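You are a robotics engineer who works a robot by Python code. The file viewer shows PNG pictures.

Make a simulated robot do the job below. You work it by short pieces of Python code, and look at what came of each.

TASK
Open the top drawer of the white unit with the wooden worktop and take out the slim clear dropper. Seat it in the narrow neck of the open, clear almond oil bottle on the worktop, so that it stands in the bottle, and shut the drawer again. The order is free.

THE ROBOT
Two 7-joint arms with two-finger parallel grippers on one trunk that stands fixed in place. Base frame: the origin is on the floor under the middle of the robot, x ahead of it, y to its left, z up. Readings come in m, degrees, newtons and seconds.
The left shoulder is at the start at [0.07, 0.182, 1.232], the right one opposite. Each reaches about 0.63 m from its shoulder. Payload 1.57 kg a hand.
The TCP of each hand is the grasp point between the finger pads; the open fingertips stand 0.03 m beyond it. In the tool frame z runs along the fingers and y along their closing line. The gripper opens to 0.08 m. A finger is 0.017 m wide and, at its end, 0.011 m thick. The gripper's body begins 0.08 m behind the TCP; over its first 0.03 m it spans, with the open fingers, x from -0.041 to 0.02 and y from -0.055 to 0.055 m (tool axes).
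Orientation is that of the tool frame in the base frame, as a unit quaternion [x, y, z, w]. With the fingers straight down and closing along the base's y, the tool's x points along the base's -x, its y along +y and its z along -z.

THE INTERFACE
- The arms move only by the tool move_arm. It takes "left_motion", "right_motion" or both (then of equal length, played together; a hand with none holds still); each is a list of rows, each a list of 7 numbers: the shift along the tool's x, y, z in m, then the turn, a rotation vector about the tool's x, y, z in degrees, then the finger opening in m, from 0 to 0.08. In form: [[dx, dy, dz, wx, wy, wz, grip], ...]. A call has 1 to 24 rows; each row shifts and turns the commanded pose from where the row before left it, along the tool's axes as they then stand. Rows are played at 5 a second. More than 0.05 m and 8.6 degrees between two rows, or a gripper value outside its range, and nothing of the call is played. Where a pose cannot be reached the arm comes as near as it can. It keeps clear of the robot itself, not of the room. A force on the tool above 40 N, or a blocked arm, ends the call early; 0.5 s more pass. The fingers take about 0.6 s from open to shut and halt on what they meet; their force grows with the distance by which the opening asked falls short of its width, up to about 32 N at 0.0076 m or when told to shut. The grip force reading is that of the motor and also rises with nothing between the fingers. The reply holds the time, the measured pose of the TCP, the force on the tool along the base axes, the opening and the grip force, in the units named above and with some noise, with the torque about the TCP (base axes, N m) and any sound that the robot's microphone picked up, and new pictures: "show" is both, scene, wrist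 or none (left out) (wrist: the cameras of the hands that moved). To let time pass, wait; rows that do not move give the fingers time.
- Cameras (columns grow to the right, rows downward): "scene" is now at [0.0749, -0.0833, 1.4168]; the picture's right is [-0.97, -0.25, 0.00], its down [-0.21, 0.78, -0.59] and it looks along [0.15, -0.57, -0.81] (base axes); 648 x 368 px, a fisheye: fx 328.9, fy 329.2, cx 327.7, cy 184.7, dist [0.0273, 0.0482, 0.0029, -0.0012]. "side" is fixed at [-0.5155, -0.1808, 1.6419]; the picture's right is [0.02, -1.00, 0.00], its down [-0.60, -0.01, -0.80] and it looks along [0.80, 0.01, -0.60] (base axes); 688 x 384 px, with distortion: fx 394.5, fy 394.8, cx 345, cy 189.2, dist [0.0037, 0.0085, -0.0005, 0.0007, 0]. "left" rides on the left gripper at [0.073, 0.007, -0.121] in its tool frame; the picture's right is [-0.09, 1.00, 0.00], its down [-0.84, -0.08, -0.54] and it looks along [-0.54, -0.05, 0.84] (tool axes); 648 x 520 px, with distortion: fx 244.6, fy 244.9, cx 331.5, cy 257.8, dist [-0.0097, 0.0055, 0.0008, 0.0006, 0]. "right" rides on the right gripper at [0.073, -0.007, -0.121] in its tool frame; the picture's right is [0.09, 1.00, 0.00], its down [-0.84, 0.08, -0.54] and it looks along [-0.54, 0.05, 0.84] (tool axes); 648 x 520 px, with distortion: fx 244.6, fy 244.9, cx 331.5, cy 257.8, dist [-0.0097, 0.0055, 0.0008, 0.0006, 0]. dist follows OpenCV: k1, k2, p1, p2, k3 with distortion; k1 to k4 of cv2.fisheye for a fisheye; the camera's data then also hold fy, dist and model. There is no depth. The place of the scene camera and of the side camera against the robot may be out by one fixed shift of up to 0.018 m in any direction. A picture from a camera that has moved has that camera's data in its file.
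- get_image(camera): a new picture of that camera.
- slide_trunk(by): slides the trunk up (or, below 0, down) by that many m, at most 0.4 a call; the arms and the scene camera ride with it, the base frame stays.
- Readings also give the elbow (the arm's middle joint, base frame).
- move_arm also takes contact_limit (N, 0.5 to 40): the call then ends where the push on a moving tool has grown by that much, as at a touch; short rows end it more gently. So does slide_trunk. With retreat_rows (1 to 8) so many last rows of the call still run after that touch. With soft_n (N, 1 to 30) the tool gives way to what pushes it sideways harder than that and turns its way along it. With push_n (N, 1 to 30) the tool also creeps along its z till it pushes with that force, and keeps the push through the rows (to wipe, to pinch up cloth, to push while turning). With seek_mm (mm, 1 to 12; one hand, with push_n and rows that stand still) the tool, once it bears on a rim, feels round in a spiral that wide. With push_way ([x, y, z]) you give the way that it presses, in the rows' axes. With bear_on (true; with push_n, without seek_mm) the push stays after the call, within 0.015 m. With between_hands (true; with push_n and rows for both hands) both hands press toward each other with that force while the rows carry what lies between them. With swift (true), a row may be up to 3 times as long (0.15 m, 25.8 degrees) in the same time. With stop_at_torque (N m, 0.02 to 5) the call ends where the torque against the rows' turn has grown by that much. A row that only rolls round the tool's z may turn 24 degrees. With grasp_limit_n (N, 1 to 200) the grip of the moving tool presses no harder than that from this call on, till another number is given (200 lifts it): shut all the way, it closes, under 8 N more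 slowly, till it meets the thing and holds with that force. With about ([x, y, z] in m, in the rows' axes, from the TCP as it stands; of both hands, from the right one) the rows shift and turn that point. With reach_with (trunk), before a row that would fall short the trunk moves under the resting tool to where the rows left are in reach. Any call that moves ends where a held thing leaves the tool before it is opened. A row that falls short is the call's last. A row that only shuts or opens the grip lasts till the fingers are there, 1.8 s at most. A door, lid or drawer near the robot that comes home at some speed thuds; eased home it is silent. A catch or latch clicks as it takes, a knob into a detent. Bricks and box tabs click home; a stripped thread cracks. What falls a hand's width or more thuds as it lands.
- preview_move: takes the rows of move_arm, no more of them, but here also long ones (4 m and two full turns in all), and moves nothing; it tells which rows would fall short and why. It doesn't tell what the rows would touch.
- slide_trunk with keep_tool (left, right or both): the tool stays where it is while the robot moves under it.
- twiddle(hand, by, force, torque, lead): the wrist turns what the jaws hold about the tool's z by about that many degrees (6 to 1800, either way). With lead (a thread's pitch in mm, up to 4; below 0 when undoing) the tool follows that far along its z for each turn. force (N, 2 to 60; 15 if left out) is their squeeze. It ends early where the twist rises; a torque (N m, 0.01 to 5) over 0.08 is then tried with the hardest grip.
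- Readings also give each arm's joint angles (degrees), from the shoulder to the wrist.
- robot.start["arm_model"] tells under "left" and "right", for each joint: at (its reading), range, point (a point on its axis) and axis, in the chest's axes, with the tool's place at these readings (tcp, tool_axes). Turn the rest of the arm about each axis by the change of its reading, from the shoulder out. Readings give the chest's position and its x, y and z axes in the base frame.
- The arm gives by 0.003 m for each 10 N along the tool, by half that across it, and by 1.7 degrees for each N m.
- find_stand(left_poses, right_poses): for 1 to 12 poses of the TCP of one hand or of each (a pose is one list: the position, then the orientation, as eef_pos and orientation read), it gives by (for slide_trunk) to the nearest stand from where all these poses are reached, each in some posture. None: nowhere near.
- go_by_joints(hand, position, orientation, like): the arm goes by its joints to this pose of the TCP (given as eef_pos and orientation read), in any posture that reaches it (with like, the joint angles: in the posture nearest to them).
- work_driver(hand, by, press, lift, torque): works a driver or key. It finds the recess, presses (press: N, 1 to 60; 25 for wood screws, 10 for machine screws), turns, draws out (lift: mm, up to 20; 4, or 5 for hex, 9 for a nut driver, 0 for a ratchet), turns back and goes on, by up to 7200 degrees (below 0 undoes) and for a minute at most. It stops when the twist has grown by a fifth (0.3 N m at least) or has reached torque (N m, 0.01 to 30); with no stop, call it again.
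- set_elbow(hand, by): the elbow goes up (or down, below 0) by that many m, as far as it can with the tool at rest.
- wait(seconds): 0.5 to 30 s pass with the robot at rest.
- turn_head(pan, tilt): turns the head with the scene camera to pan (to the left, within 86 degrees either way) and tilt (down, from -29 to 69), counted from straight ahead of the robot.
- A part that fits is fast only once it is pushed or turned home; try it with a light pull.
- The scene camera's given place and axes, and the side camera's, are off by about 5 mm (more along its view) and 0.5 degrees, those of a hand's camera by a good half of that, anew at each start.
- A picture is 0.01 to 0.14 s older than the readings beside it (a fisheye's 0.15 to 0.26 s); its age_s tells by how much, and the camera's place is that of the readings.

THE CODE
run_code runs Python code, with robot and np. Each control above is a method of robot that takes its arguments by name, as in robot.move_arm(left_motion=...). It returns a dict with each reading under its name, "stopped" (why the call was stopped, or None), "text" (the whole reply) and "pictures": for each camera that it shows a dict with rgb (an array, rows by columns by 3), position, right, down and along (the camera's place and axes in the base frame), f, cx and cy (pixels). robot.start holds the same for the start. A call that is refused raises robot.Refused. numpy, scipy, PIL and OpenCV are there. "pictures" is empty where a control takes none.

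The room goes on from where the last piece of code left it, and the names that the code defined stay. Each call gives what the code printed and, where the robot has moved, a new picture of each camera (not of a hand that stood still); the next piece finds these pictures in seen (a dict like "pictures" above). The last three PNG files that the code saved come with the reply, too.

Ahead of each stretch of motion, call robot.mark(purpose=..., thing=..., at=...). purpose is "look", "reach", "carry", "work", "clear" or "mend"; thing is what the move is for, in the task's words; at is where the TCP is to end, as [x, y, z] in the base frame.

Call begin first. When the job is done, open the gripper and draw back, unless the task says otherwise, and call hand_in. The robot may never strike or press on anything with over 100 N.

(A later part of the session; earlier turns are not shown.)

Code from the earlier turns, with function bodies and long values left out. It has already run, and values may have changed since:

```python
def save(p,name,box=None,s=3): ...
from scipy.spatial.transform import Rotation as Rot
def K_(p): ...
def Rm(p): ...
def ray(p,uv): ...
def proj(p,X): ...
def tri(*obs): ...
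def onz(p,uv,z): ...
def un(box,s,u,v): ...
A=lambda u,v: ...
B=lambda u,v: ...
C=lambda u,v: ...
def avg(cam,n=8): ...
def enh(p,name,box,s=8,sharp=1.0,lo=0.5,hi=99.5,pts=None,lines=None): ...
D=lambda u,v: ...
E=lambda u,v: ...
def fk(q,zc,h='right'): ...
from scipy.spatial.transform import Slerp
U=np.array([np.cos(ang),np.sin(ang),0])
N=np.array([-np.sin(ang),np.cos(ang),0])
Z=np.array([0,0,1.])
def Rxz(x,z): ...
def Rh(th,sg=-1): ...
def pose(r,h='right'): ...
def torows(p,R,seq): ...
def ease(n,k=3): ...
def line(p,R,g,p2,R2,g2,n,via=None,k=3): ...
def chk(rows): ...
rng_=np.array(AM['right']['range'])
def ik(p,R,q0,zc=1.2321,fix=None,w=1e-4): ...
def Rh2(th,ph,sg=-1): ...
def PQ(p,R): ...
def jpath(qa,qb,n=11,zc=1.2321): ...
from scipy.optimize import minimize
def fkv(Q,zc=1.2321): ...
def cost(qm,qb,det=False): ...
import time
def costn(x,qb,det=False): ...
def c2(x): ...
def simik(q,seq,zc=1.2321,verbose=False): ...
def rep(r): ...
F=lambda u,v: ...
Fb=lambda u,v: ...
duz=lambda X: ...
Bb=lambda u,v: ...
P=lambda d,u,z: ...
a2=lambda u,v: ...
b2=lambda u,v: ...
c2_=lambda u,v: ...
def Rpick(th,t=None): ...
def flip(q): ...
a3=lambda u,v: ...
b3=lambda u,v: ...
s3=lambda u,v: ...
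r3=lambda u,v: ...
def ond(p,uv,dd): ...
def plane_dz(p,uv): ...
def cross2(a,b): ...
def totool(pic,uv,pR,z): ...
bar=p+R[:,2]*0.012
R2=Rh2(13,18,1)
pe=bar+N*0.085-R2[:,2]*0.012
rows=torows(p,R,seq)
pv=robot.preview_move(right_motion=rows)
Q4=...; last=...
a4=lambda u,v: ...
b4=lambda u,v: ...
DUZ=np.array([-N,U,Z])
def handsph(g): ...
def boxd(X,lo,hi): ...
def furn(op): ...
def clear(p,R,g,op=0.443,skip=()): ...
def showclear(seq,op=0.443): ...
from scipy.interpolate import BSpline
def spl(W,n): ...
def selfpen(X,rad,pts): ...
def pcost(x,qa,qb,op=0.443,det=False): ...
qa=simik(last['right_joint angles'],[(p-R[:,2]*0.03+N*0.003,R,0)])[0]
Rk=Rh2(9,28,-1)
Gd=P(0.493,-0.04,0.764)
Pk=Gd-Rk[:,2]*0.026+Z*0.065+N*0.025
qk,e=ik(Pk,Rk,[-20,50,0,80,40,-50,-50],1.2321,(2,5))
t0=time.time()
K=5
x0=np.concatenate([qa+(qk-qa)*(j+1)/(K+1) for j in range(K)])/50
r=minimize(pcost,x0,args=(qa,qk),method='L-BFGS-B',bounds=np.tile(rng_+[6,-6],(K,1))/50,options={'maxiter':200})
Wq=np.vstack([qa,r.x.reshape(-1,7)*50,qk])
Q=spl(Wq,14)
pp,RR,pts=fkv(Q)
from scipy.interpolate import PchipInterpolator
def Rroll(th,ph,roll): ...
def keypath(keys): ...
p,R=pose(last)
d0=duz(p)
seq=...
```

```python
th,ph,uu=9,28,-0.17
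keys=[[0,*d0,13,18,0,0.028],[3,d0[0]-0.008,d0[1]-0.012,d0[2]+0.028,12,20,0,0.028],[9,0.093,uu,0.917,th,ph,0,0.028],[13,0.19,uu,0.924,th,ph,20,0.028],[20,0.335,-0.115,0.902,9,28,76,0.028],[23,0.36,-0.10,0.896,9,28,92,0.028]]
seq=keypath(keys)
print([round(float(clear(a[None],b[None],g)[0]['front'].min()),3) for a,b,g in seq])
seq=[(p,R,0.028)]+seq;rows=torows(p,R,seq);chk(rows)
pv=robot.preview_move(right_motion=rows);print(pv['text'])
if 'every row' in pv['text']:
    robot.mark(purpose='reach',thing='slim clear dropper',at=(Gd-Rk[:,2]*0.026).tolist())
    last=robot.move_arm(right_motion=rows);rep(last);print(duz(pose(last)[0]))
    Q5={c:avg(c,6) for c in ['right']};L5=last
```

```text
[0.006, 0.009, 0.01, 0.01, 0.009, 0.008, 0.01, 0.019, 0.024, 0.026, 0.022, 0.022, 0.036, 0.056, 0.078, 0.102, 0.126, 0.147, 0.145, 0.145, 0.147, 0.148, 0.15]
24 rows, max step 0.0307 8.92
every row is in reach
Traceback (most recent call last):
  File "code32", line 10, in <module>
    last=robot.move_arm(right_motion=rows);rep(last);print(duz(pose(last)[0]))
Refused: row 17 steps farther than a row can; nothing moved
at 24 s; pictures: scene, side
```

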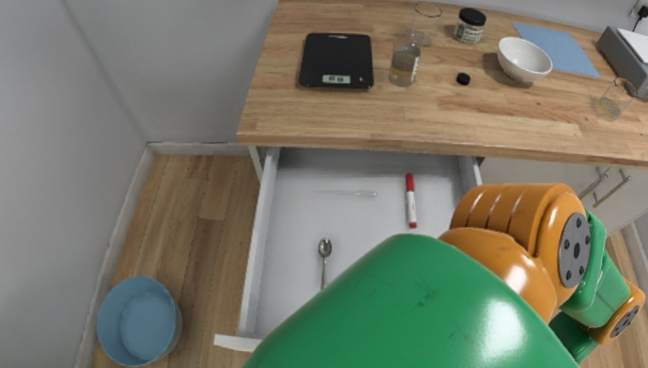

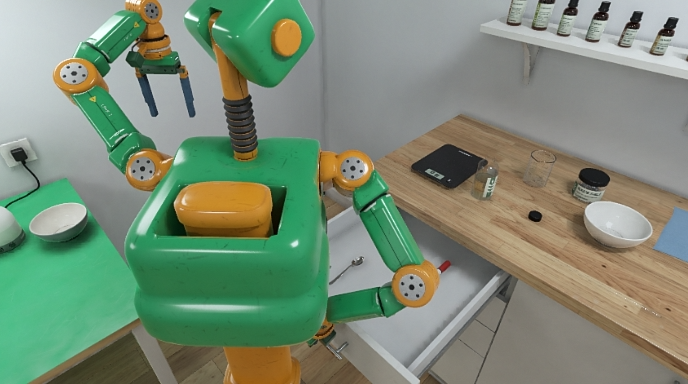

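```python
keys=[[0,*d0,13,18,0,0.028],[3,d0[0]-0.009,d0[1]-0.012,d0[2]+0.028,12,20,0,0.028],[9,0.091,uu,0.917,th,ph,0,0.028],[13,0.19,uu,0.924,th,ph,21,0.028],[20,0.335,-0.115,0.902,9,28,73,0.028],[23,0.36,-0.10,0.896,9,28,90,0.028]]
seq=[(p,R,0.028)]+keypath(keys);rows=torows(p,R,seq);chk(rows)
pv=robot.preview_move(right_motion=rows);print(pv['text'])
if 'every row' in pv['text']:
    robot.mark(purpose='reach',thing='slim clear dropper',at=(Gd-Rk[:,2]*0.026).tolist())
    last=robot.move_arm(right_motion=rows);rep(last);print(duz(pose(last)[0]))
    Q5={c:avg(c,6) for c in ['right']};L5=last
```

```text
24 rows, max step 0.0315 8.04
every row is in reach
{'stopped': None, 't': 31.7, 'right_eef_pos': [0.1831, -0.3223, 0.8945], 'right_orientation': [0.349, 0.903, 0.194, 0.159], 'right_wrist_force': [1.2, 0.6, -0.1], 'right_wrist_torque': [-0.04, 0.01, 0.0], 'right_finger_gap': 0.0277, 'right_gripper_force': 0.1, 'right_joint angles': [-29.2, 111.3, -62.6, 121.5, 93.3, 30.7, 44.7], 'right_elbow': [0.1098, -0.3954, 1.2786], 'chest position': [0.0027, -0.0012, 1.2319]}
{"right joints allow a turn about the tool's z of": [120.0, -220.0]}
[ 0.357  -0.0997  0.8945]
at 32 s; pictures: scene, right, side
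```

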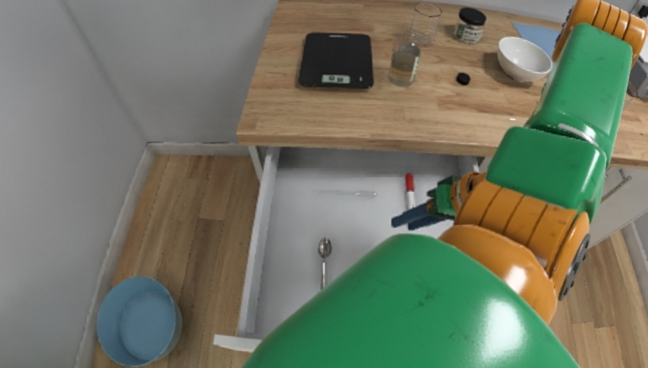

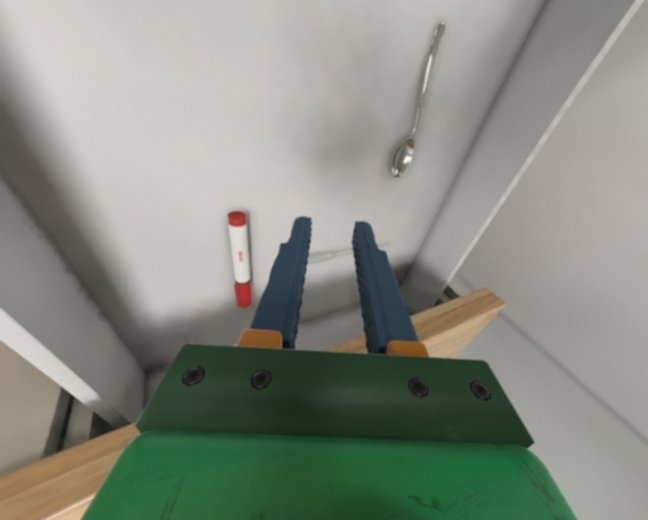

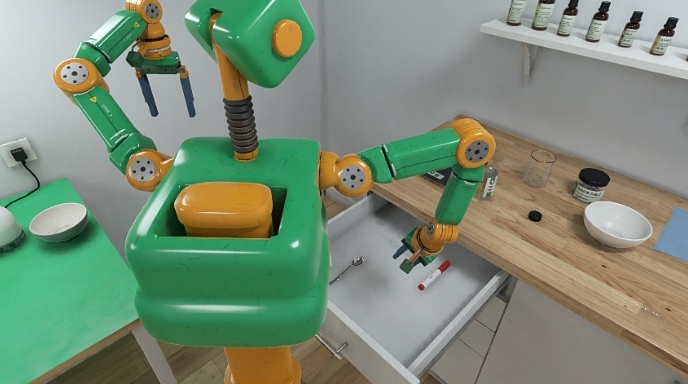

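```python
cmd=seq[-1];p,R,g=cmd
def Rbot(be,az):
    b=np.radians(be);a=np.radians(az);h=-N*np.cos(a)+U*np.sin(a);return Rxz(Z,h*np.cos(b)-Z*np.sin(b))
M=np.array([0.434,-0.573,1.046]);print(duz(M))
seq=line(p,R,g,Pk,Rk,0.034,13,k=2);rows=torows(p,R,seq);chk(rows);showclear(seq)
_=simik(last['right_joint angles'],seq[2::2],verbose=True)
for az in [0,-20]:
    Rb=Rbot(28,az);Rmid=Slerp([0,1],Rot.from_matrix([Rk,Rb]))(0.5).as_matrix()
    more=[(Gd-Rk[:,2]*0.026,Rk,0.03),(Pk,Rk,0),(P(0.47,-0.08,1.02),Rmid,0),(M+Z*0.17+N*0.1,Rb,0),(M+Z*0.15-Rb[:,2]*0.026,Rb,0),(M+Z*0.015-Rb[:,2]*0.026,Rb,0)]
    print(az,robot.preview_move(right_motion=torows(p,R,seq+more))['text'][:250])
pv=robot.preview_move(right_motion=rows)
if 'every row' in pv['text']:
    last=robot.move_arm(right_motion=rows);rep(last);cmd=seq[-1];print(pose(last)[0]-cmd[0])
    Q6={c:avg(c,8) for c in ['right']};L6=last
```

```text
[ 0.7117 -0.1008  1.046 ]
13 rows, max step 0.0108 7.89
{'front': (np.float64(0.151), 0), 'handle': (np.float64(0.216), 0), 'sideR': (np.float64(0.096), 10), 'sideL': (np.float64(0.22), 12), 'floor': (np.float64(0.062), 12), 'top': (np.float64(0.037), 12), 'body': (np.float64(0.068), 12), 'bottle': (np.float64(0.181), 12)}
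[-29. 109. -56. 116.  90.  25.  34.] elb [ 0.107  -0.3951  1.2728] wr [ 0.1157 -0.3818  1.0706] 0.0
[-30. 106. -50. 111.  83.  19.  26.] elb [ 0.1043 -0.3972  1.2632] wr [ 0.1346 -0.3888  1.0628] 0.0
[-32. 103. -42. 106.  71.  14.  23.] elb [ 0.102  -0.399   1.2512] wr [ 0.1535 -0.3957  1.055 ] 0.0
[-45. 100. -25. 100.  52.  11.  27.] elb [ 0.1055 -0.3992  1.2387] wr [ 0.1724 -0.4027  1.0473] 0.0
[-67. 101.  -3.  93.  40.  13.  26.] elb [ 0.1177 -0.3969  1.2281] wr [ 0.1914 -0.4096  1.0395] 0.0
[-77. 104.   7.  89.  38.  14.  21.] elb [ 0.1279 -0.3942  1.2224] wr [ 0.2027 -0.4138  1.0348] 0.0
0 right hand would fall short: row 12, 13, 14, 15 (row 12: joint 1 at its end (1 is at the shoulder); short by 0.006 m and 3.0 degrees; another posture of the arm reaches the last pose; with reach_with the robot looks for a place from which the rows ar
-20 right hand would fall short: row 12, 13, 14, 15 (row 12: joint 1 at its end (1 is at the shoulder); short by 0.006 m and 3.0 degrees; another posture of the arm reaches the last pose; with reach_with the robot looks for a place from which the rows ar
at 32 s; pictures: scene, side
```

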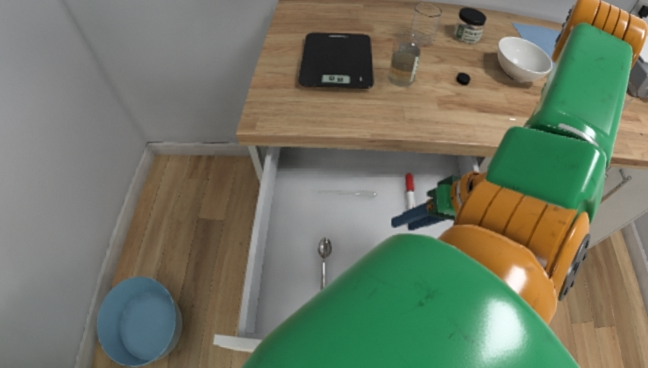

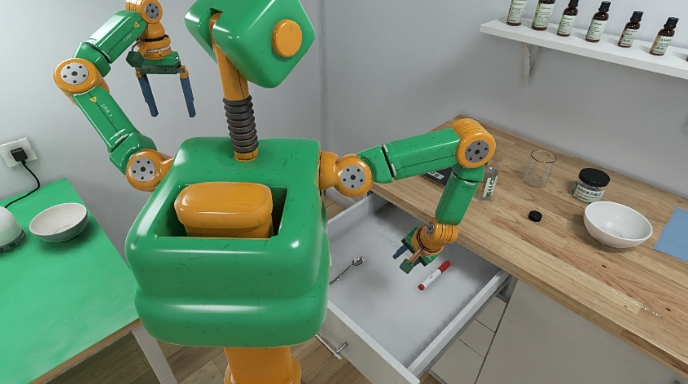

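```python
qa=np.array(last['right_joint angles'])
for q3 in [-20,0,10]:
    qk,e=ik(Pk,Rk,[-30,70,q3,89,100,-30,-70],1.2321,(2,q3));print(qk.round(0),e)
    Q=qa+(qk-qa)*np.linspace(0,1,21)[:,None];pp,RR,pts=fkv(Q);showclear([(a,b,0.028) for a,b in zip(pp,RR)])
    for a,b in zip(pp[::4],RR[::4]): print('   ',duz(a).round(3),'z',duz(b[:,2]).round(2),'x',duz(b[:,0]).round(2))
for az in [0,-20]:
  Rb=Rbot(28,az)
  for h in [0.16,0.015]:
    for q3 in [-20,20]:
        q,e=ik(M+Z*h-Rb[:,2]*0.026,Rb,[40,60,q3,80,0,-50,-120],1.2321,(2,q3));print(az,h,q.round(0),round(e,4),duz(fk(q,1.2321)[2][3]))
```

```text
[-28.  82. -20.  89. 121. -20. -80.] 2.1129476503103728e-07
{'front': (np.float64(0.147), 1), 'handle': (np.float64(0.211), 2), 'sideR': (np.float64(0.093), 14), 'sideL': (np.float64(0.22), 20), 'floor': (np.float64(0.06), 16), 'top': (np.float64(0.037), 20), 'body': (np.float64(0.071), 20), 'bottle': (np.float64(0.181), 20)}
    [ 0.356 -0.1    0.896] z [ 0.13  0.47 -0.87] x [-0.99 -0.01 -0.15]
    [ 0.382 -0.092  0.874] z [ 0.15  0.44 -0.89] x [-0.89 -0.33 -0.32]
    [ 0.407 -0.083  0.858] z [ 0.17  0.41 -0.9 ] x [-0.7  -0.59 -0.4 ]
    [ 0.43  -0.072  0.85 ] z [ 0.17  0.41 -0.9 ] x [-0.45 -0.78 -0.44]
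    [ 0.449 -0.062  0.848] z [ 0.16  0.42 -0.89] x [-0.19 -0.87 -0.45]
    [ 0.464 -0.052  0.852] z [ 0.14  0.47 -0.87] x [ 0.07 -0.88 -0.46]
[-36.  71.   0.  89. 100. -31. -71.] 1.840528517312175e-08
{'front': (np.float64(0.145), 2), 'handle': (np.float64(0.206), 3), 'sideR': (np.float64(0.098), 20), 'sideL': (np.float64(0.2), 13), 'floor': (np.float64(0.061), 12), 'top': (np.float64(0.037), 20), 'body': (np.float64(0.071), 20), 'bottle': (np.float64(0.181), 20)}
    [ 0.356 -0.1    0.896] z [ 0.13  0.47 -0.87] x [-0.99 -0.01 -0.15]
    [ 0.372 -0.074  0.871] z [ 0.11  0.48 -0.87] x [-0.88 -0.36 -0.31]
    [ 0.395 -0.052  0.856] z [ 0.11  0.48 -0.87] x [-0.67 -0.61 -0.42]
    [ 0.421 -0.04   0.849] z [ 0.13  0.47 -0.87] x [-0.41 -0.78 -0.48]
    [ 0.446 -0.039  0.849] z [ 0.14  0.47 -0.87] x [-0.15 -0.86 -0.49]
    [ 0.464 -0.052  0.852] z [ 0.14  0.47 -0.87] x [ 0.07 -0.88 -0.46]
[-34.  60.  10.  89.  88. -42. -69.] 6.66753011956584e-08
{'front': (np.float64(0.142), 2), 'handle': (np.float64(0.202), 3), 'sideR': (np.float64(0.098), 20), 'sideL': (np.float64(0.176), 12), 'floor': (np.float64(0.063), 20), 'top': (np.float64(0.037), 20), 'body': (np.float64(0.071), 20), 'bottle': (np.float64(0.181), 20)}
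    [ 0.356 -0.1    0.896] z [ 0.13  0.47 -0.87] x [-0.99 -0.01 -0.15]
    [ 0.366 -0.06   0.869] z [ 0.08  0.51 -0.86] x [-0.87 -0.38 -0.31]
    [ 0.389 -0.03   0.856] z [ 0.08  0.52 -0.85] x [-0.63 -0.63 -0.45]
    [ 0.419 -0.015  0.852] z [ 0.11  0.51 -0.85] x [-0.36 -0.78 -0.52]
    [ 0.448 -0.023  0.852] z [ 0.14  0.49 -0.86] x [-0.12 -0.85 -0.51]
    [ 0.464 -0.052  0.852] z [ 0.14  0.47 -0.87] x [ 0.07 -0.88 -0.46]
0 0.16 [  47.   84.  -20.   87.   43.  -69. -139.] 0.0 [ 0.3565 -0.2085  1.2273]
0 0.16 [  47.   51.   20.   87.   13.  -86. -172.] 0.0 [ 0.38   -0.125   1.1576]
0 0.015 [  5.  89. -20.  89.  25. -43. -98.] 0.0 [ 0.3477 -0.2199  1.2243]
0 0.015 [   5.   55.   20.   89.   18.  -57. -144.] 0.0 [ 0.3293 -0.1879  1.1144]
-20 0.16 [  62.   60.  -20.   79.    9.  -91. -135.] 0.0 [ 0.3887 -0.1316  1.196 ]
-20 0.16 [  62.   30.   20.   79.  -29.  -85. -167.] 0.0 [ 0.3829 -0.0393  1.1639]
-20 0.015 [  31.   62.  -20.   82.    7.  -75. -110.] 0.0 [ 0.3642 -0.1623  1.1486]
-20 0.015 [  31.   31.   20.   82.  -21.  -70. -145.] 0.0 [ 0.3412 -0.0854  1.0849]
at 32 s; pictures: none, as the robot has not moved
```

```python
qk,e=ik(Pk,Rk,[-30,70,-12,89,100,-30,-70],1.2321,(2,-12))
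last=robot.go_by_joints(hand='right',position=Pk.tolist(),orientation=Rot.from_matrix(Rk).as_quat().tolist(),like=qk.tolist());rep(last)
cmd=(Pk,Rk,0.028);print(pose(last)[0]-Pk)
Q6={c:avg(c,10) for c in ['right']};L6=last
enh(Q6['right'],'a.png',(220,200,440,360),5,pts=[P(0.493,-0.055,0.764),P(0.495,0.1,0.76)])
```

```text
{'stopped': None, 't': 34.0, 'right_eef_pos': [0.2919, -0.3643, 0.8509], 'right_orientation': [-0.388, 0.886, 0.024, 0.252], 'right_wrist_force': [0.0, -0.3, -0.2], 'right_wrist_torque': [-0.01, 0.0, 0.02], 'right_finger_gap': 0.0277, 'right_gripper_force': 0.1, 'right_joint angles': [-34.8, 78.8, -10.3, 89.2, 114.0, -22.4, -76.7], 'right_elbow': [0.0608, -0.3938, 1.1808], 'chest position': [0.0028, -0.0014, 1.2321]}
[-0.0008 -0.     -0.0008]
at 34 s; pictures: scene, right, side, a.png
```

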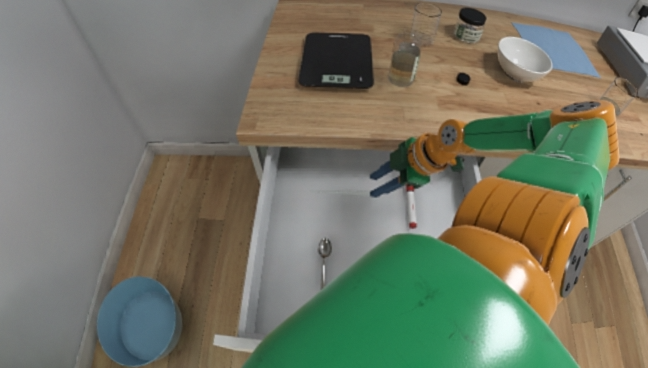

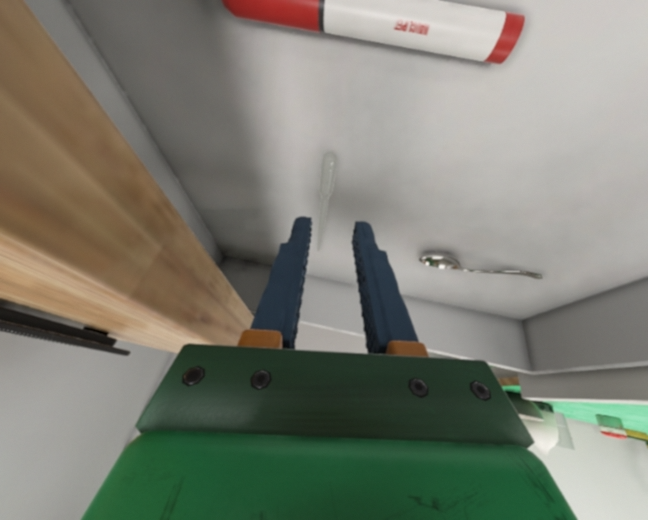

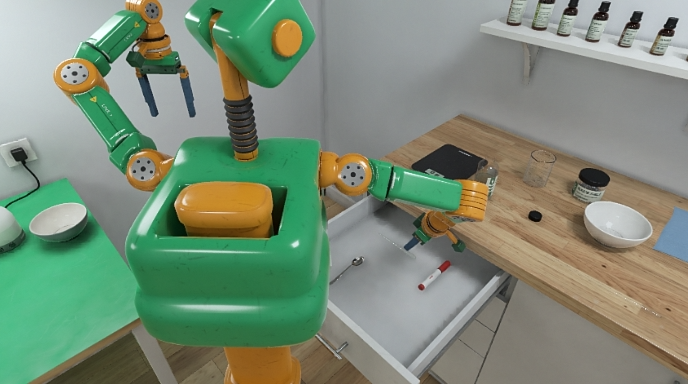

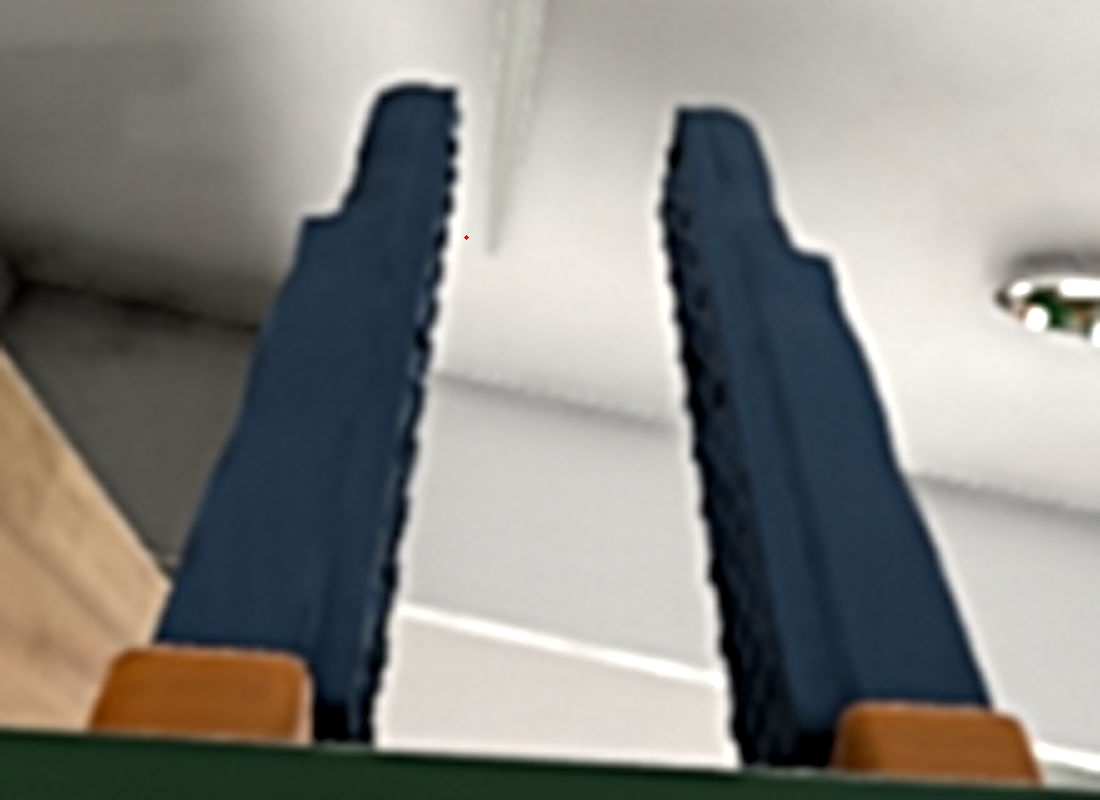

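```python
enh(Q6['right'],'a.png',(285,140,385,260),9,lo=20)
enh(Q5['right'],'b.png',(210,195,410,320),6,lo=5)
enh(Q6['right'],'c.png',(210,0,560,100),4,0.5)
```

```text
at 34 s; pictures: a.png, b.png, c.png
```

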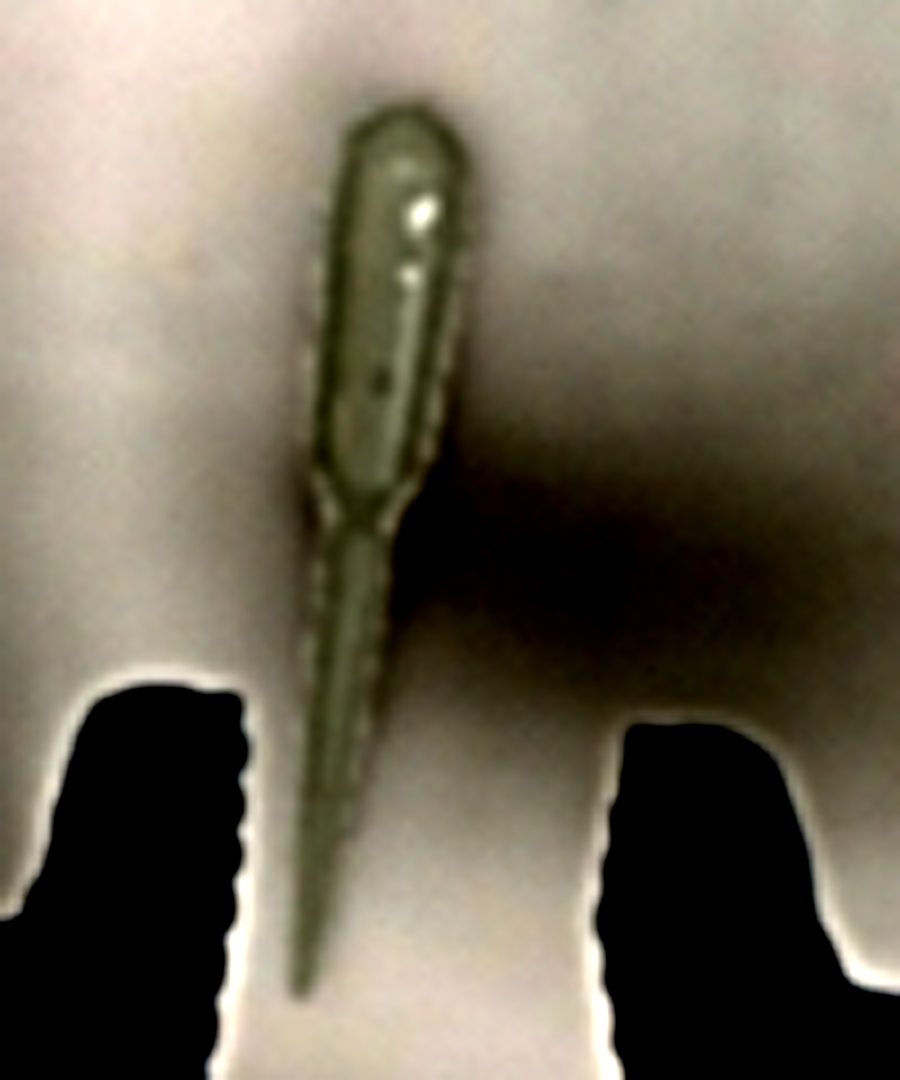

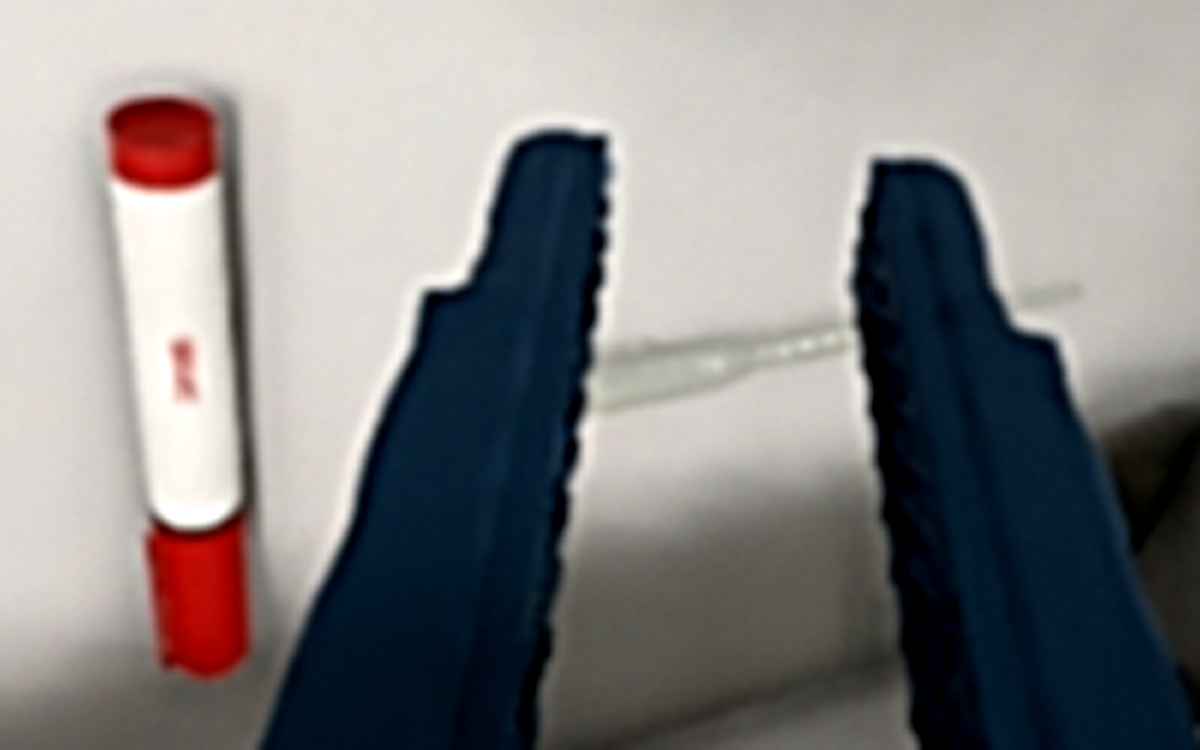

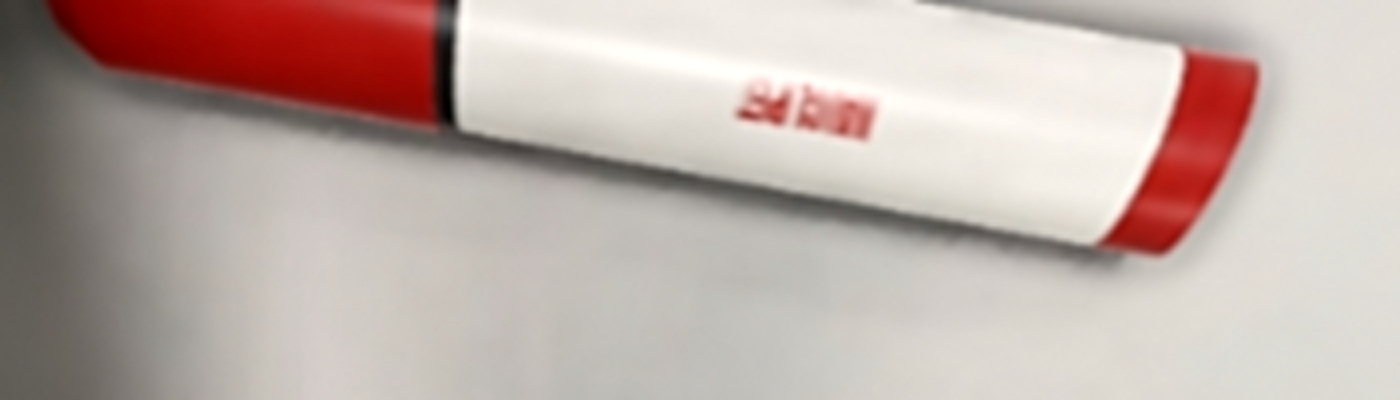

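```python
g6=lambda u,v:(Q6['right'],un((285,140),9,u,v));g5=lambda u,v:(Q5['right'],un((210,195),6,u,v));m6=lambda u,v:(Q6['right'],un((210,0),4,u,v))
obsl=[('tip',(g6(300,995),g5(1082,290))),('neck',(g6(358,520),g5(748,355))),('print',(m6(808,110),g5(184,369))),('marker end',(m6(1210,160),g5(161,122))),('spoon end',((Q6['right'],(542,276)),(Q5['right'],(442.5,22))))]
for nm,obs in obsl:
    X,e=tri(*obs);print(nm,duz(X),e)
for z in [0.76,0.765,0.77]:
    print(z,'end',duz(onz(*g6(403,165),z)),'neck',duz(onz(*g6(358,520),z)),'tip',duz(onz(*g6(300,995),z)),'w',np.linalg.norm(onz(*g6(322,300),z)-onz(*g6(455,310),z)),'| Q5',duz(onz(*g5(650,376),z)),duz(onz(*g5(1082,290),z)))
pR=pose(last)
print('finger tip corners',totool(*g6(243,690),pR,0.03),totool(*g6(625,725),pR,0.03),totool(*g6(85,700),pR,0.03),totool(*g6(775,760),pR,0.03))
o,d1=ray(*m6(1258,65));o,d2=ray(*m6(1165,255));print('marker dia',np.linalg.norm(d1-d2)*np.linalg.norm(tri(*obsl[3][1])[0]-o))
print('cam in tool',pR[1].T@(Q6['right']['position']-pR[0]),duz(Q6['right']['position']))
print('wt edge top',cross2(plane_dz(Q6['right'],(90,287)),plane_dz(*B(915,350))),'under',cross2(plane_dz(Q6['right'],(130,150)),plane_dz(*r3(385,880))))
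```

```text
tip [0.4878 0.0992 0.7646] [0.001, 0.001]
neck [ 0.4834 -0.006   0.7696] [0.0, 0.0]
print [ 0.4494 -0.132   0.7798] [0.0003, 0.0003]
marker end [ 0.4041 -0.1312  0.7717] [0.0007, 0.0007]
spoon end [0.2347 0.0549 0.7633] [0.0014, 0.0014]
0.76 end [ 0.4833 -0.0412  0.76  ] neck [0.4849 0.0045 0.76  ] tip [0.4881 0.1051 0.76  ] w 0.01296186714945035 | Q5 [ 0.4933 -0.0255  0.76  ] [0.4934 0.1061 0.76  ]
0.765 end [ 0.4826 -0.0453  0.765 ] neck [ 0.4842 -0.0009  0.765 ] tip [0.4873 0.0966 0.765 ] w 0.012682665335015308 | Q5 [ 0.4884 -0.0284  0.765 ] [0.4885 0.1002 0.765 ]
0.77 end [ 0.4819 -0.0493  0.77  ] neck [ 0.4834 -0.0064  0.77  ] tip [0.4864 0.0881 0.77  ] w 0.012182774724995958 | Q5 [ 0.4835 -0.0315  0.77  ] [0.4835 0.0943 0.77  ]
finger tip corners [ 0.0068 -0.0144  0.03  ] [0.0066 0.0139 0.03  ] [ 0.005  -0.0259  0.03  ] [0.0048 0.0255 0.03  ]
marker dia 0.01583911732240634
cam in tool [ 0.072  -0.0072 -0.1207] [ 0.4596 -0.1731  0.9237]
wt edge top [0.521  0.9114] under [0.5262 0.8732]
at 34 s; pictures: none, as the robot has not moved
```

```python
Rg2=Rot.from_rotvec([0,0,-2.0],degrees=True).as_matrix()@Rh2(4,21,-1)
print(duz(Rg2[:,1]))
tipc=P(0.4828,-0.040,0.763+0.004)
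Pg=tipc-Rg2[:,2]*0.03
p,R,g=cmd
seq=line(p,R,g,Pg+Z*0.005,Rg2,0.026,8,via=[Pg+Z*0.04],k=3);rows=torows(p,R,seq);chk(rows);showclear(seq)
pv=robot.preview_move(right_motion=torows(p,R,seq+[(Pg-Z*0.005,Rg2,0.026)]));print(pv['text'])
if 'every row' in pv['text']:
    robot.mark(purpose='reach',thing='slim clear dropper',at=Pg.tolist())
    last=robot.move_arm(right_motion=rows);rep(last);cmd=seq[-1];print(pose(last)[0]-cmd[0])
    if last['stopped'] is None and np.linalg.norm(last['right_wrist_force'])<3:
        p,R,g=cmd;seq=[(p-Z*0.001*i,R,g) for i in range(1,10)]
        last=robot.move_arm(right_motion=torows(p,R,seq),contact_limit=2.5);rep(last);print(pose(last)[0]-Pg)
Q7={c:avg(c,8) for c in ['right']};L7=last
enh(Q7['right'],'a.png',(270,180,400,340),6,lo=1)
```

```text
[-0.997   0.0348 -0.0698]
8 rows, max step 0.0104 1.66
{'front': (np.float64(0.27), 0), 'handle': (np.float64(0.308), 0), 'sideR': (np.float64(0.087), 7), 'sideL': (np.float64(0.22), 2), 'floor': (np.float64(0.011), 7), 'top': (np.float64(0.01), 7), 'body': (np.float64(0.046), 7), 'bottle': (np.float64(0.159), 7)}
every row is in reach
{'stopped': None, 't': 36.1, 'right_eef_pos': [0.3038, -0.3748, 0.8002], 'right_orientation': [-0.369, 0.91, 0.036, 0.184], 'right_wrist_force': [-0.2, -0.3, -0.9], 'right_wrist_torque': [-0.01, 0.02, -0.02], 'right_finger_gap': 0.0277, 'right_gripper_force': 0.0, 'right_joint angles': [-2.8, 62.2, -26.9, 68.4, 93.2, -40.0, -68.9], 'right_elbow': [0.0831, -0.3682, 1.1201], 'chest position': [0.003, -0.0014, 1.2321]}
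{"right joints allow a turn about the tool's z of": [240.0, -100.0]}
[-0.0014 -0.0003  0.0003]
{'stopped': "stopped in row 9 (right hand): the force on the tool changed by as much as was asked; the commanded pose now lies on the row's line, as far along as the tool got", 't': 38.7, 'right_eef_pos': [0.3063, -0.3735, 0.7914], 'right_orientation': [-0.369, 0.91, 0.036, 0.184], 'right_wrist_force': [0.0, -0.8, 1.0], 'right_wrist_torque': [0.02, 0.04, 0.01], 'right_finger_gap': 0.0277, 'right_gripper_force': 0.0, 'right_joint angles': [-1.5, 60.0, -27.3, 65.6, 92.9, -40.2, -70.8], 'right_elbow': [0.0875, -0.3645, 1.1118], 'chest position': [0.0028, -0.0012, 1.2321]}
{"right joints allow a turn about the tool's z of": [240.0, -100.0], 'stopped in row 9 (right hand)': "the force on the tool changed by as much as was asked; the commanded pose now lies on the row's line, as far along as the tool got"}
[ 0.0011  0.001  -0.0035]
at 39 s; pictures: scene, right, side, a.png
```

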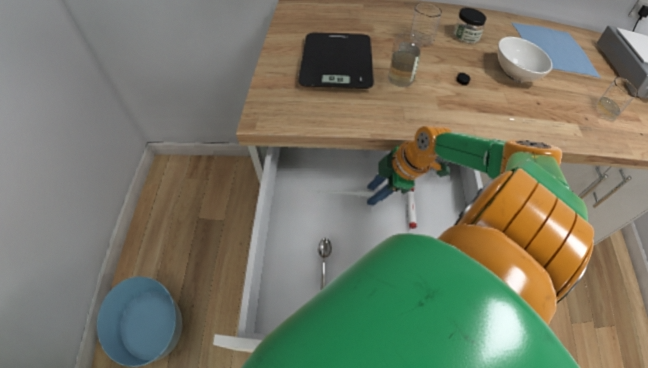

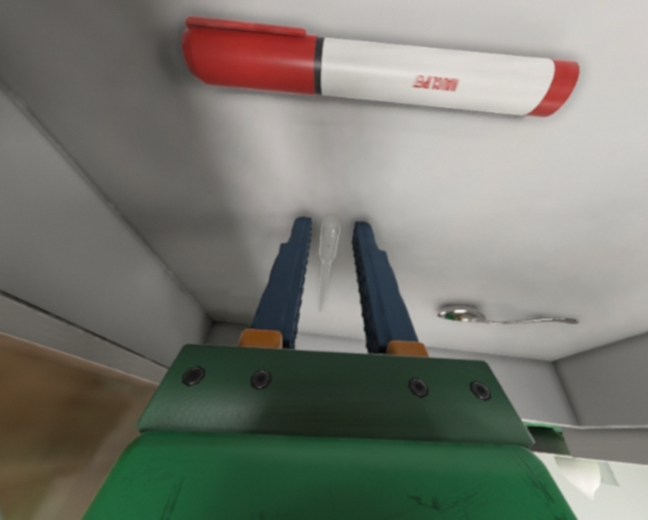

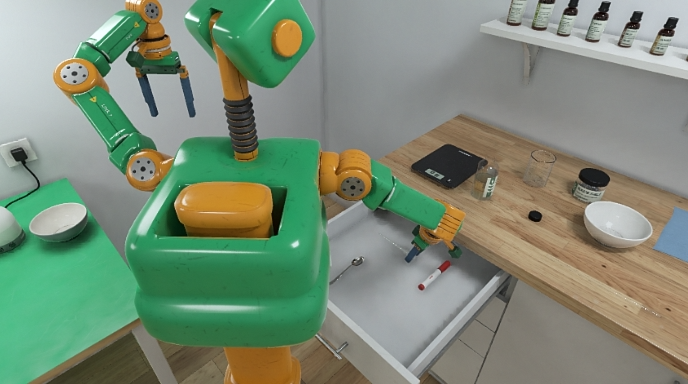

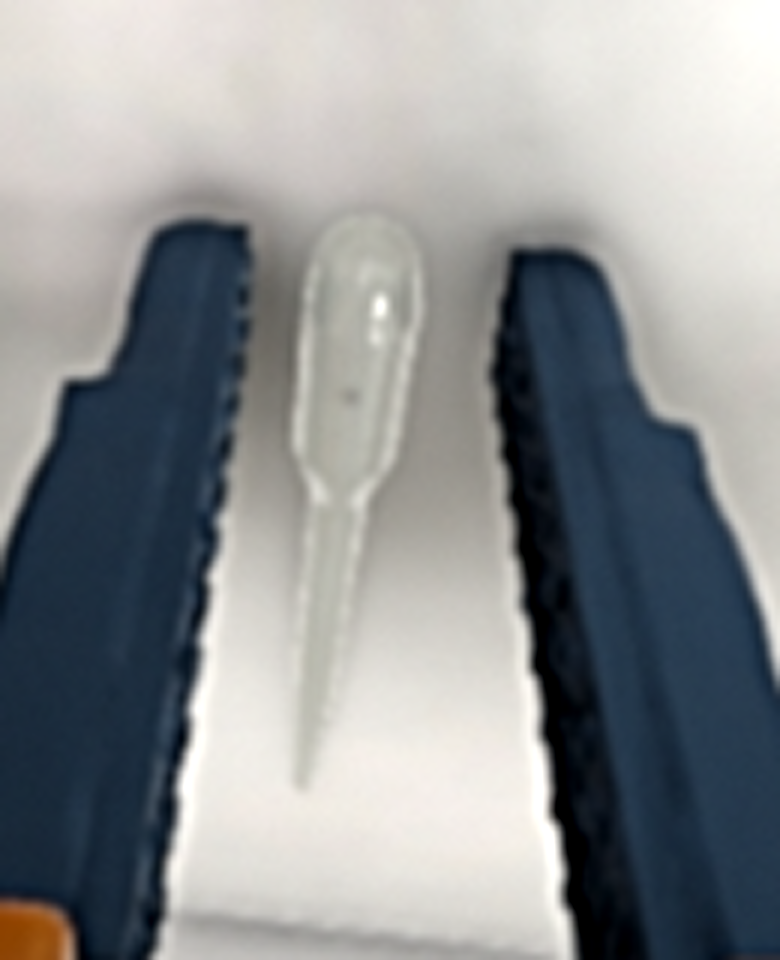

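```python
last=robot.move_arm(right_motion=[[0,0,0,0,0,0,0.0]],grasp_limit_n=8);rep(last)
Q8={c:avg(c,10) for c in ['right']};L8=last
enh(Q8['right'],'a.png',(285,200,385,330),7,lo=1)
p,R=pose(last)
g7=lambda u,v:(Q7['right'],un((270,180),6,u,v))
for nm,obs in [('tip',(g7(301,790),g6(300,995),g5(1082,290))),('neck',(g7(338,505),g6(358,520),g5(748,355))),('dot',(g7(350,395),g6(382,380)))]:
    X,e=tri(*obs);print(nm,duz(X),e,R.T@(X-p))
```

```text
{'stopped': None, 't': 40.3, 'right_eef_pos': [0.3063, -0.373, 0.7912], 'right_orientation': [-0.37, 0.911, 0.034, 0.181], 'right_wrist_force': [0.3, -0.5, -0.2], 'right_mean force': [-0.18, -0.04, 0.71], 'right_wrist_torque': [0.04, 0.02, 0.02], 'right_finger_gap': 0.0124, 'right_gripper_force': 8.1, 'right_joint angles': [-1.5, 60.3, -27.8, 66.5, 91.6, -39.8, -69.2], 'right_elbow': [0.0865, -0.3677, 1.1132], 'chest position': [0.003, -0.0013, 1.2321]}
{'left_mean force': [-0.03, -0.14, -0.17], 'right_mean force': [-0.18, -0.04, 0.71], "right joints allow a turn about the tool's z of": [240.0, -100.0]}
tip [0.4879 0.0998 0.7635] [0.0013, 0.0005, 0.0017] [-0.1291 -0.0012  0.0789]
neck [ 0.4836 -0.0058  0.7689] [0.0006, 0.0004, 0.0003] [-0.0324 -0.0005  0.0363]
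dot [ 0.4843 -0.0085  0.7521] [0.0004, 0.0004] [-0.0239 -0.0001  0.051 ]
at 40 s; pictures: scene, right, side, a.png
```

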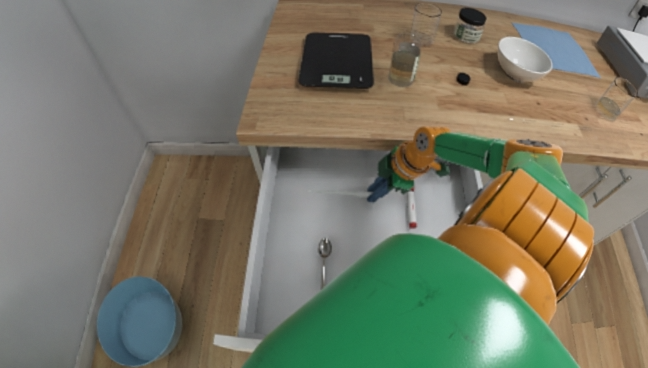

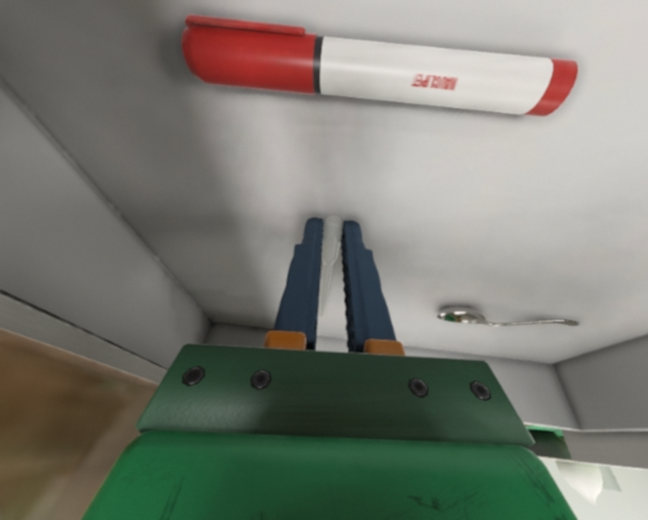

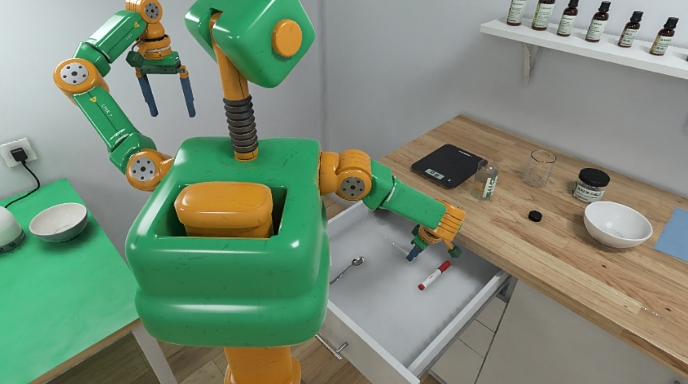

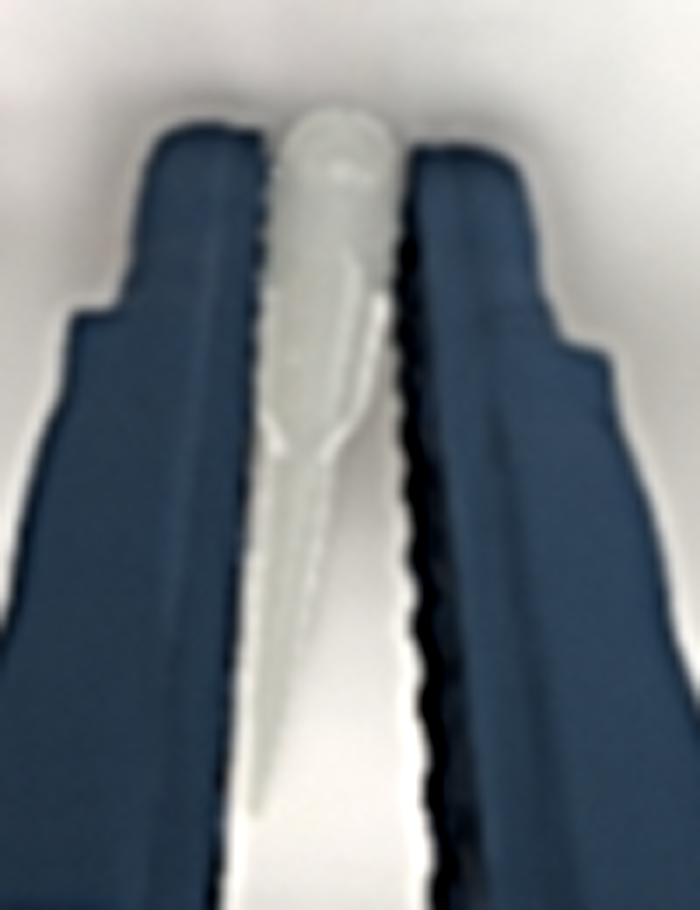

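```python
Tt=np.array([-0.129,-0.001,0.080]);ax_t=np.array([-0.917,0,0.398]);ax_t/=np.linalg.norm(ax_t)
p,R=pose(last)
for az in [0,-10]:
    Rb=Rbot(23.4,az);Pb=M+Z*0.025-Rb@Tt
    sl=Slerp([0,1],Rot.from_matrix([R,Rb]))
    k=np.array([[0,*duz(p),0],[1,*(duz(p)+[-0.001,0,0.005]),0],[4,0.455,-0.053,0.845,0.0],[9,0.445,-0.06,0.975,0.2],[14,0.485,-0.07,1.075,0.48],[16,0.50,-0.073,1.095,0.56],[18,0.515,-0.076,1.115,0.64],[23,0.60,-0.09,1.205,0.93],[26,0.665,*duz(Pb)[1:],1],[28,*duz(Pb),1]])
    f=PchipInterpolator(k[:,0],k[:,1:]);seq=[(P(*v[:3]),sl(np.clip(v[3],0,1)).as_matrix(),0.0) for v in f(np.arange(1,29))]
    chk(torows(p,R,seq));showclear([(a,b,0.0124) for a,b,c in seq])
    print(az,robot.preview_move(right_motion=torows(p,R,seq[1::2]+[(Pb-Z*0.155,Rb,0)]))['text'][:250])
print(np.array([duz(a+b@Tt) for a,b,c in seq[1::2]]))
_=simik(last['right_joint angles'],seq[1::2]+[(Pb-Z*0.05*i,Rb,0) for i in (1,2,3)],verbose=True)
pR=pose(L8);c8=Q8['right'];Ct=pR[1].T@(c8['position']-pR[0]);CR=pR[1].T@Rm(c8)
def vcam(p,R):
    c={k:v for k,v in c8.items() if k not in('rgb','f32')};c['position']=p+R@Ct;c['right'],c['down'],c['along']=(R@CR).T;return c
for i in [13,15,17,19,27]: print(i+1,proj(vcam(*seq[i][:2]),[M,M-Z*0.134]).round(0).ravel(),np.linalg.norm(vcam(*seq[i][:2])['position']-M))
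```

```text
28 rows, max step 0.0285 7.86
{'front': (np.float64(0.264), 3), 'handle': (np.float64(0.303), 2), 'sideR': (np.float64(0.087), 0), 'sideL': (np.float64(0.219), 0), 'floor': (np.float64(0.008), 0), 'top': (np.float64(0.011), 0), 'body': (np.float64(0.047), 0), 'bottle': (np.float64(0.14), 19)}
0 every row is in reach
28 rows, max step 0.0285 7.48
{'front': (np.float64(0.264), 3), 'handle': (np.float64(0.303), 2), 'sideR': (np.float64(0.087), 0), 'sideL': (np.float64(0.219), 0), 'floor': (np.float64(0.008), 0), 'top': (np.float64(0.011), 0), 'body': (np.float64(0.047), 0), 'bottle': (np.float64(0.139), 19)}
-10 every row is in reach
[[ 0.4806  0.0992  0.7789]
 [ 0.4626  0.0959  0.8162]
 [ 0.4506  0.0913  0.8563]
 [ 0.4362  0.0819  0.893 ]
 [ 0.4305  0.0681  0.9213]
 [ 0.4426  0.0477  0.9436]
 [ 0.4614  0.0259  0.9597]
 [ 0.4782  0.0084  0.9687]
 [ 0.4972 -0.01    0.9795]
 [ 0.5346 -0.0386  1.0062]
 [ 0.5866 -0.0694  1.0419]
 [ 0.6385 -0.0895  1.0619]
 [ 0.687  -0.1008  1.071 ]
 [ 0.7117 -0.1008  1.071 ]]
[ -5.  65. -27.  74.  91. -38. -63.] elb [ 0.0807 -0.3761  1.1287] wr [ 0.2366 -0.4096  1.0034] 0.0
[-18.  80. -25.  91.  94. -30. -52.] elb [ 0.0742 -0.396   1.1802] wr [ 0.2215 -0.3993  1.0407] 0.0
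[-24. 103. -30. 107.  96. -17. -39.] elb [ 0.1032 -0.398   1.259 ] wr [ 0.2193 -0.3849  1.0932] 0.0
[-19. 123. -35. 122.  79. -15. -16.] elb [ 0.1219 -0.3724  1.3294] wr [ 0.2211 -0.3576  1.1531] 0.0
[-12. 136. -35. 130.  79. -20. -16.] elb [ 0.1197 -0.3425  1.374 ] wr [ 0.2238 -0.3339  1.2001] 0.0
[-10. 148. -31. 132.  86. -23. -25.] elb [ 0.1198 -0.3082  1.405 ] wr [ 0.2331 -0.3172  1.237 ] 0.0
[ -9. 155. -29. 132.  87. -26. -31.] elb [ 0.1185 -0.2851  1.4199] wr [ 0.2406 -0.3065  1.2593] 0.0
[ -9. 158. -28. 132.  82. -28. -32.] elb [ 0.12   -0.2724  1.4259] wr [ 0.2442 -0.301   1.2681] 0.0
[ -9. 161. -27. 131.  77. -30. -32.] elb [ 0.1205 -0.2623  1.4301] wr [ 0.2462 -0.2975  1.2748] 0.0
[ -8. 164. -28. 129.  69. -31. -37.] elb [ 0.118  -0.2518  1.4347] wr [ 0.2497 -0.3011  1.2885] 0.0
[ -8. 164. -31. 123.  58. -31. -42.] elb [ 0.1169 -0.2531  1.4345] wr [ 0.2558 -0.3185  1.3018] 0.0
[-11. 160. -33. 113.  50. -29. -45.] elb [ 0.1269 -0.2697  1.4253] wr [ 0.2701 -0.3479  1.3048] 0.0
[-18. 155. -33.  99.  49. -24. -49.] elb [ 0.1472 -0.285   1.4101] wr [ 0.2918 -0.3806  1.3046] 0.0
[-25. 155. -34.  89.  54. -18. -52.] elb [ 0.168  -0.2868  1.3985] wr [ 0.3093 -0.398   1.3046] 0.0
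[-27. 144. -26.  93.  39. -30. -45.] elb [ 0.1664 -0.3186  1.3747] wr [ 0.3093 -0.398   1.2546] 0.0
[-35. 136. -19.  92.  29. -38. -39.] elb [ 0.1739 -0.3401  1.3441] wr [ 0.3093 -0.398   1.2046] 0.0
[-47. 130. -11.  89.  22. -43. -34.] elb [ 0.1852 -0.353   1.3086] wr [ 0.3093 -0.398   1.1546] 0.0
14 [158.   4. 260.  92.] 0.29462248346491743
16 [222.  47. 288. 123.] 0.3013506252366401
18 [264.  88. 307. 154.] 0.3095699439322475
20 [304. 151. 324. 204.] 0.32440804079936647
28 [318. 319. 315. 347.] 0.31017355050730133
at 40 s; pictures: scene, side
```

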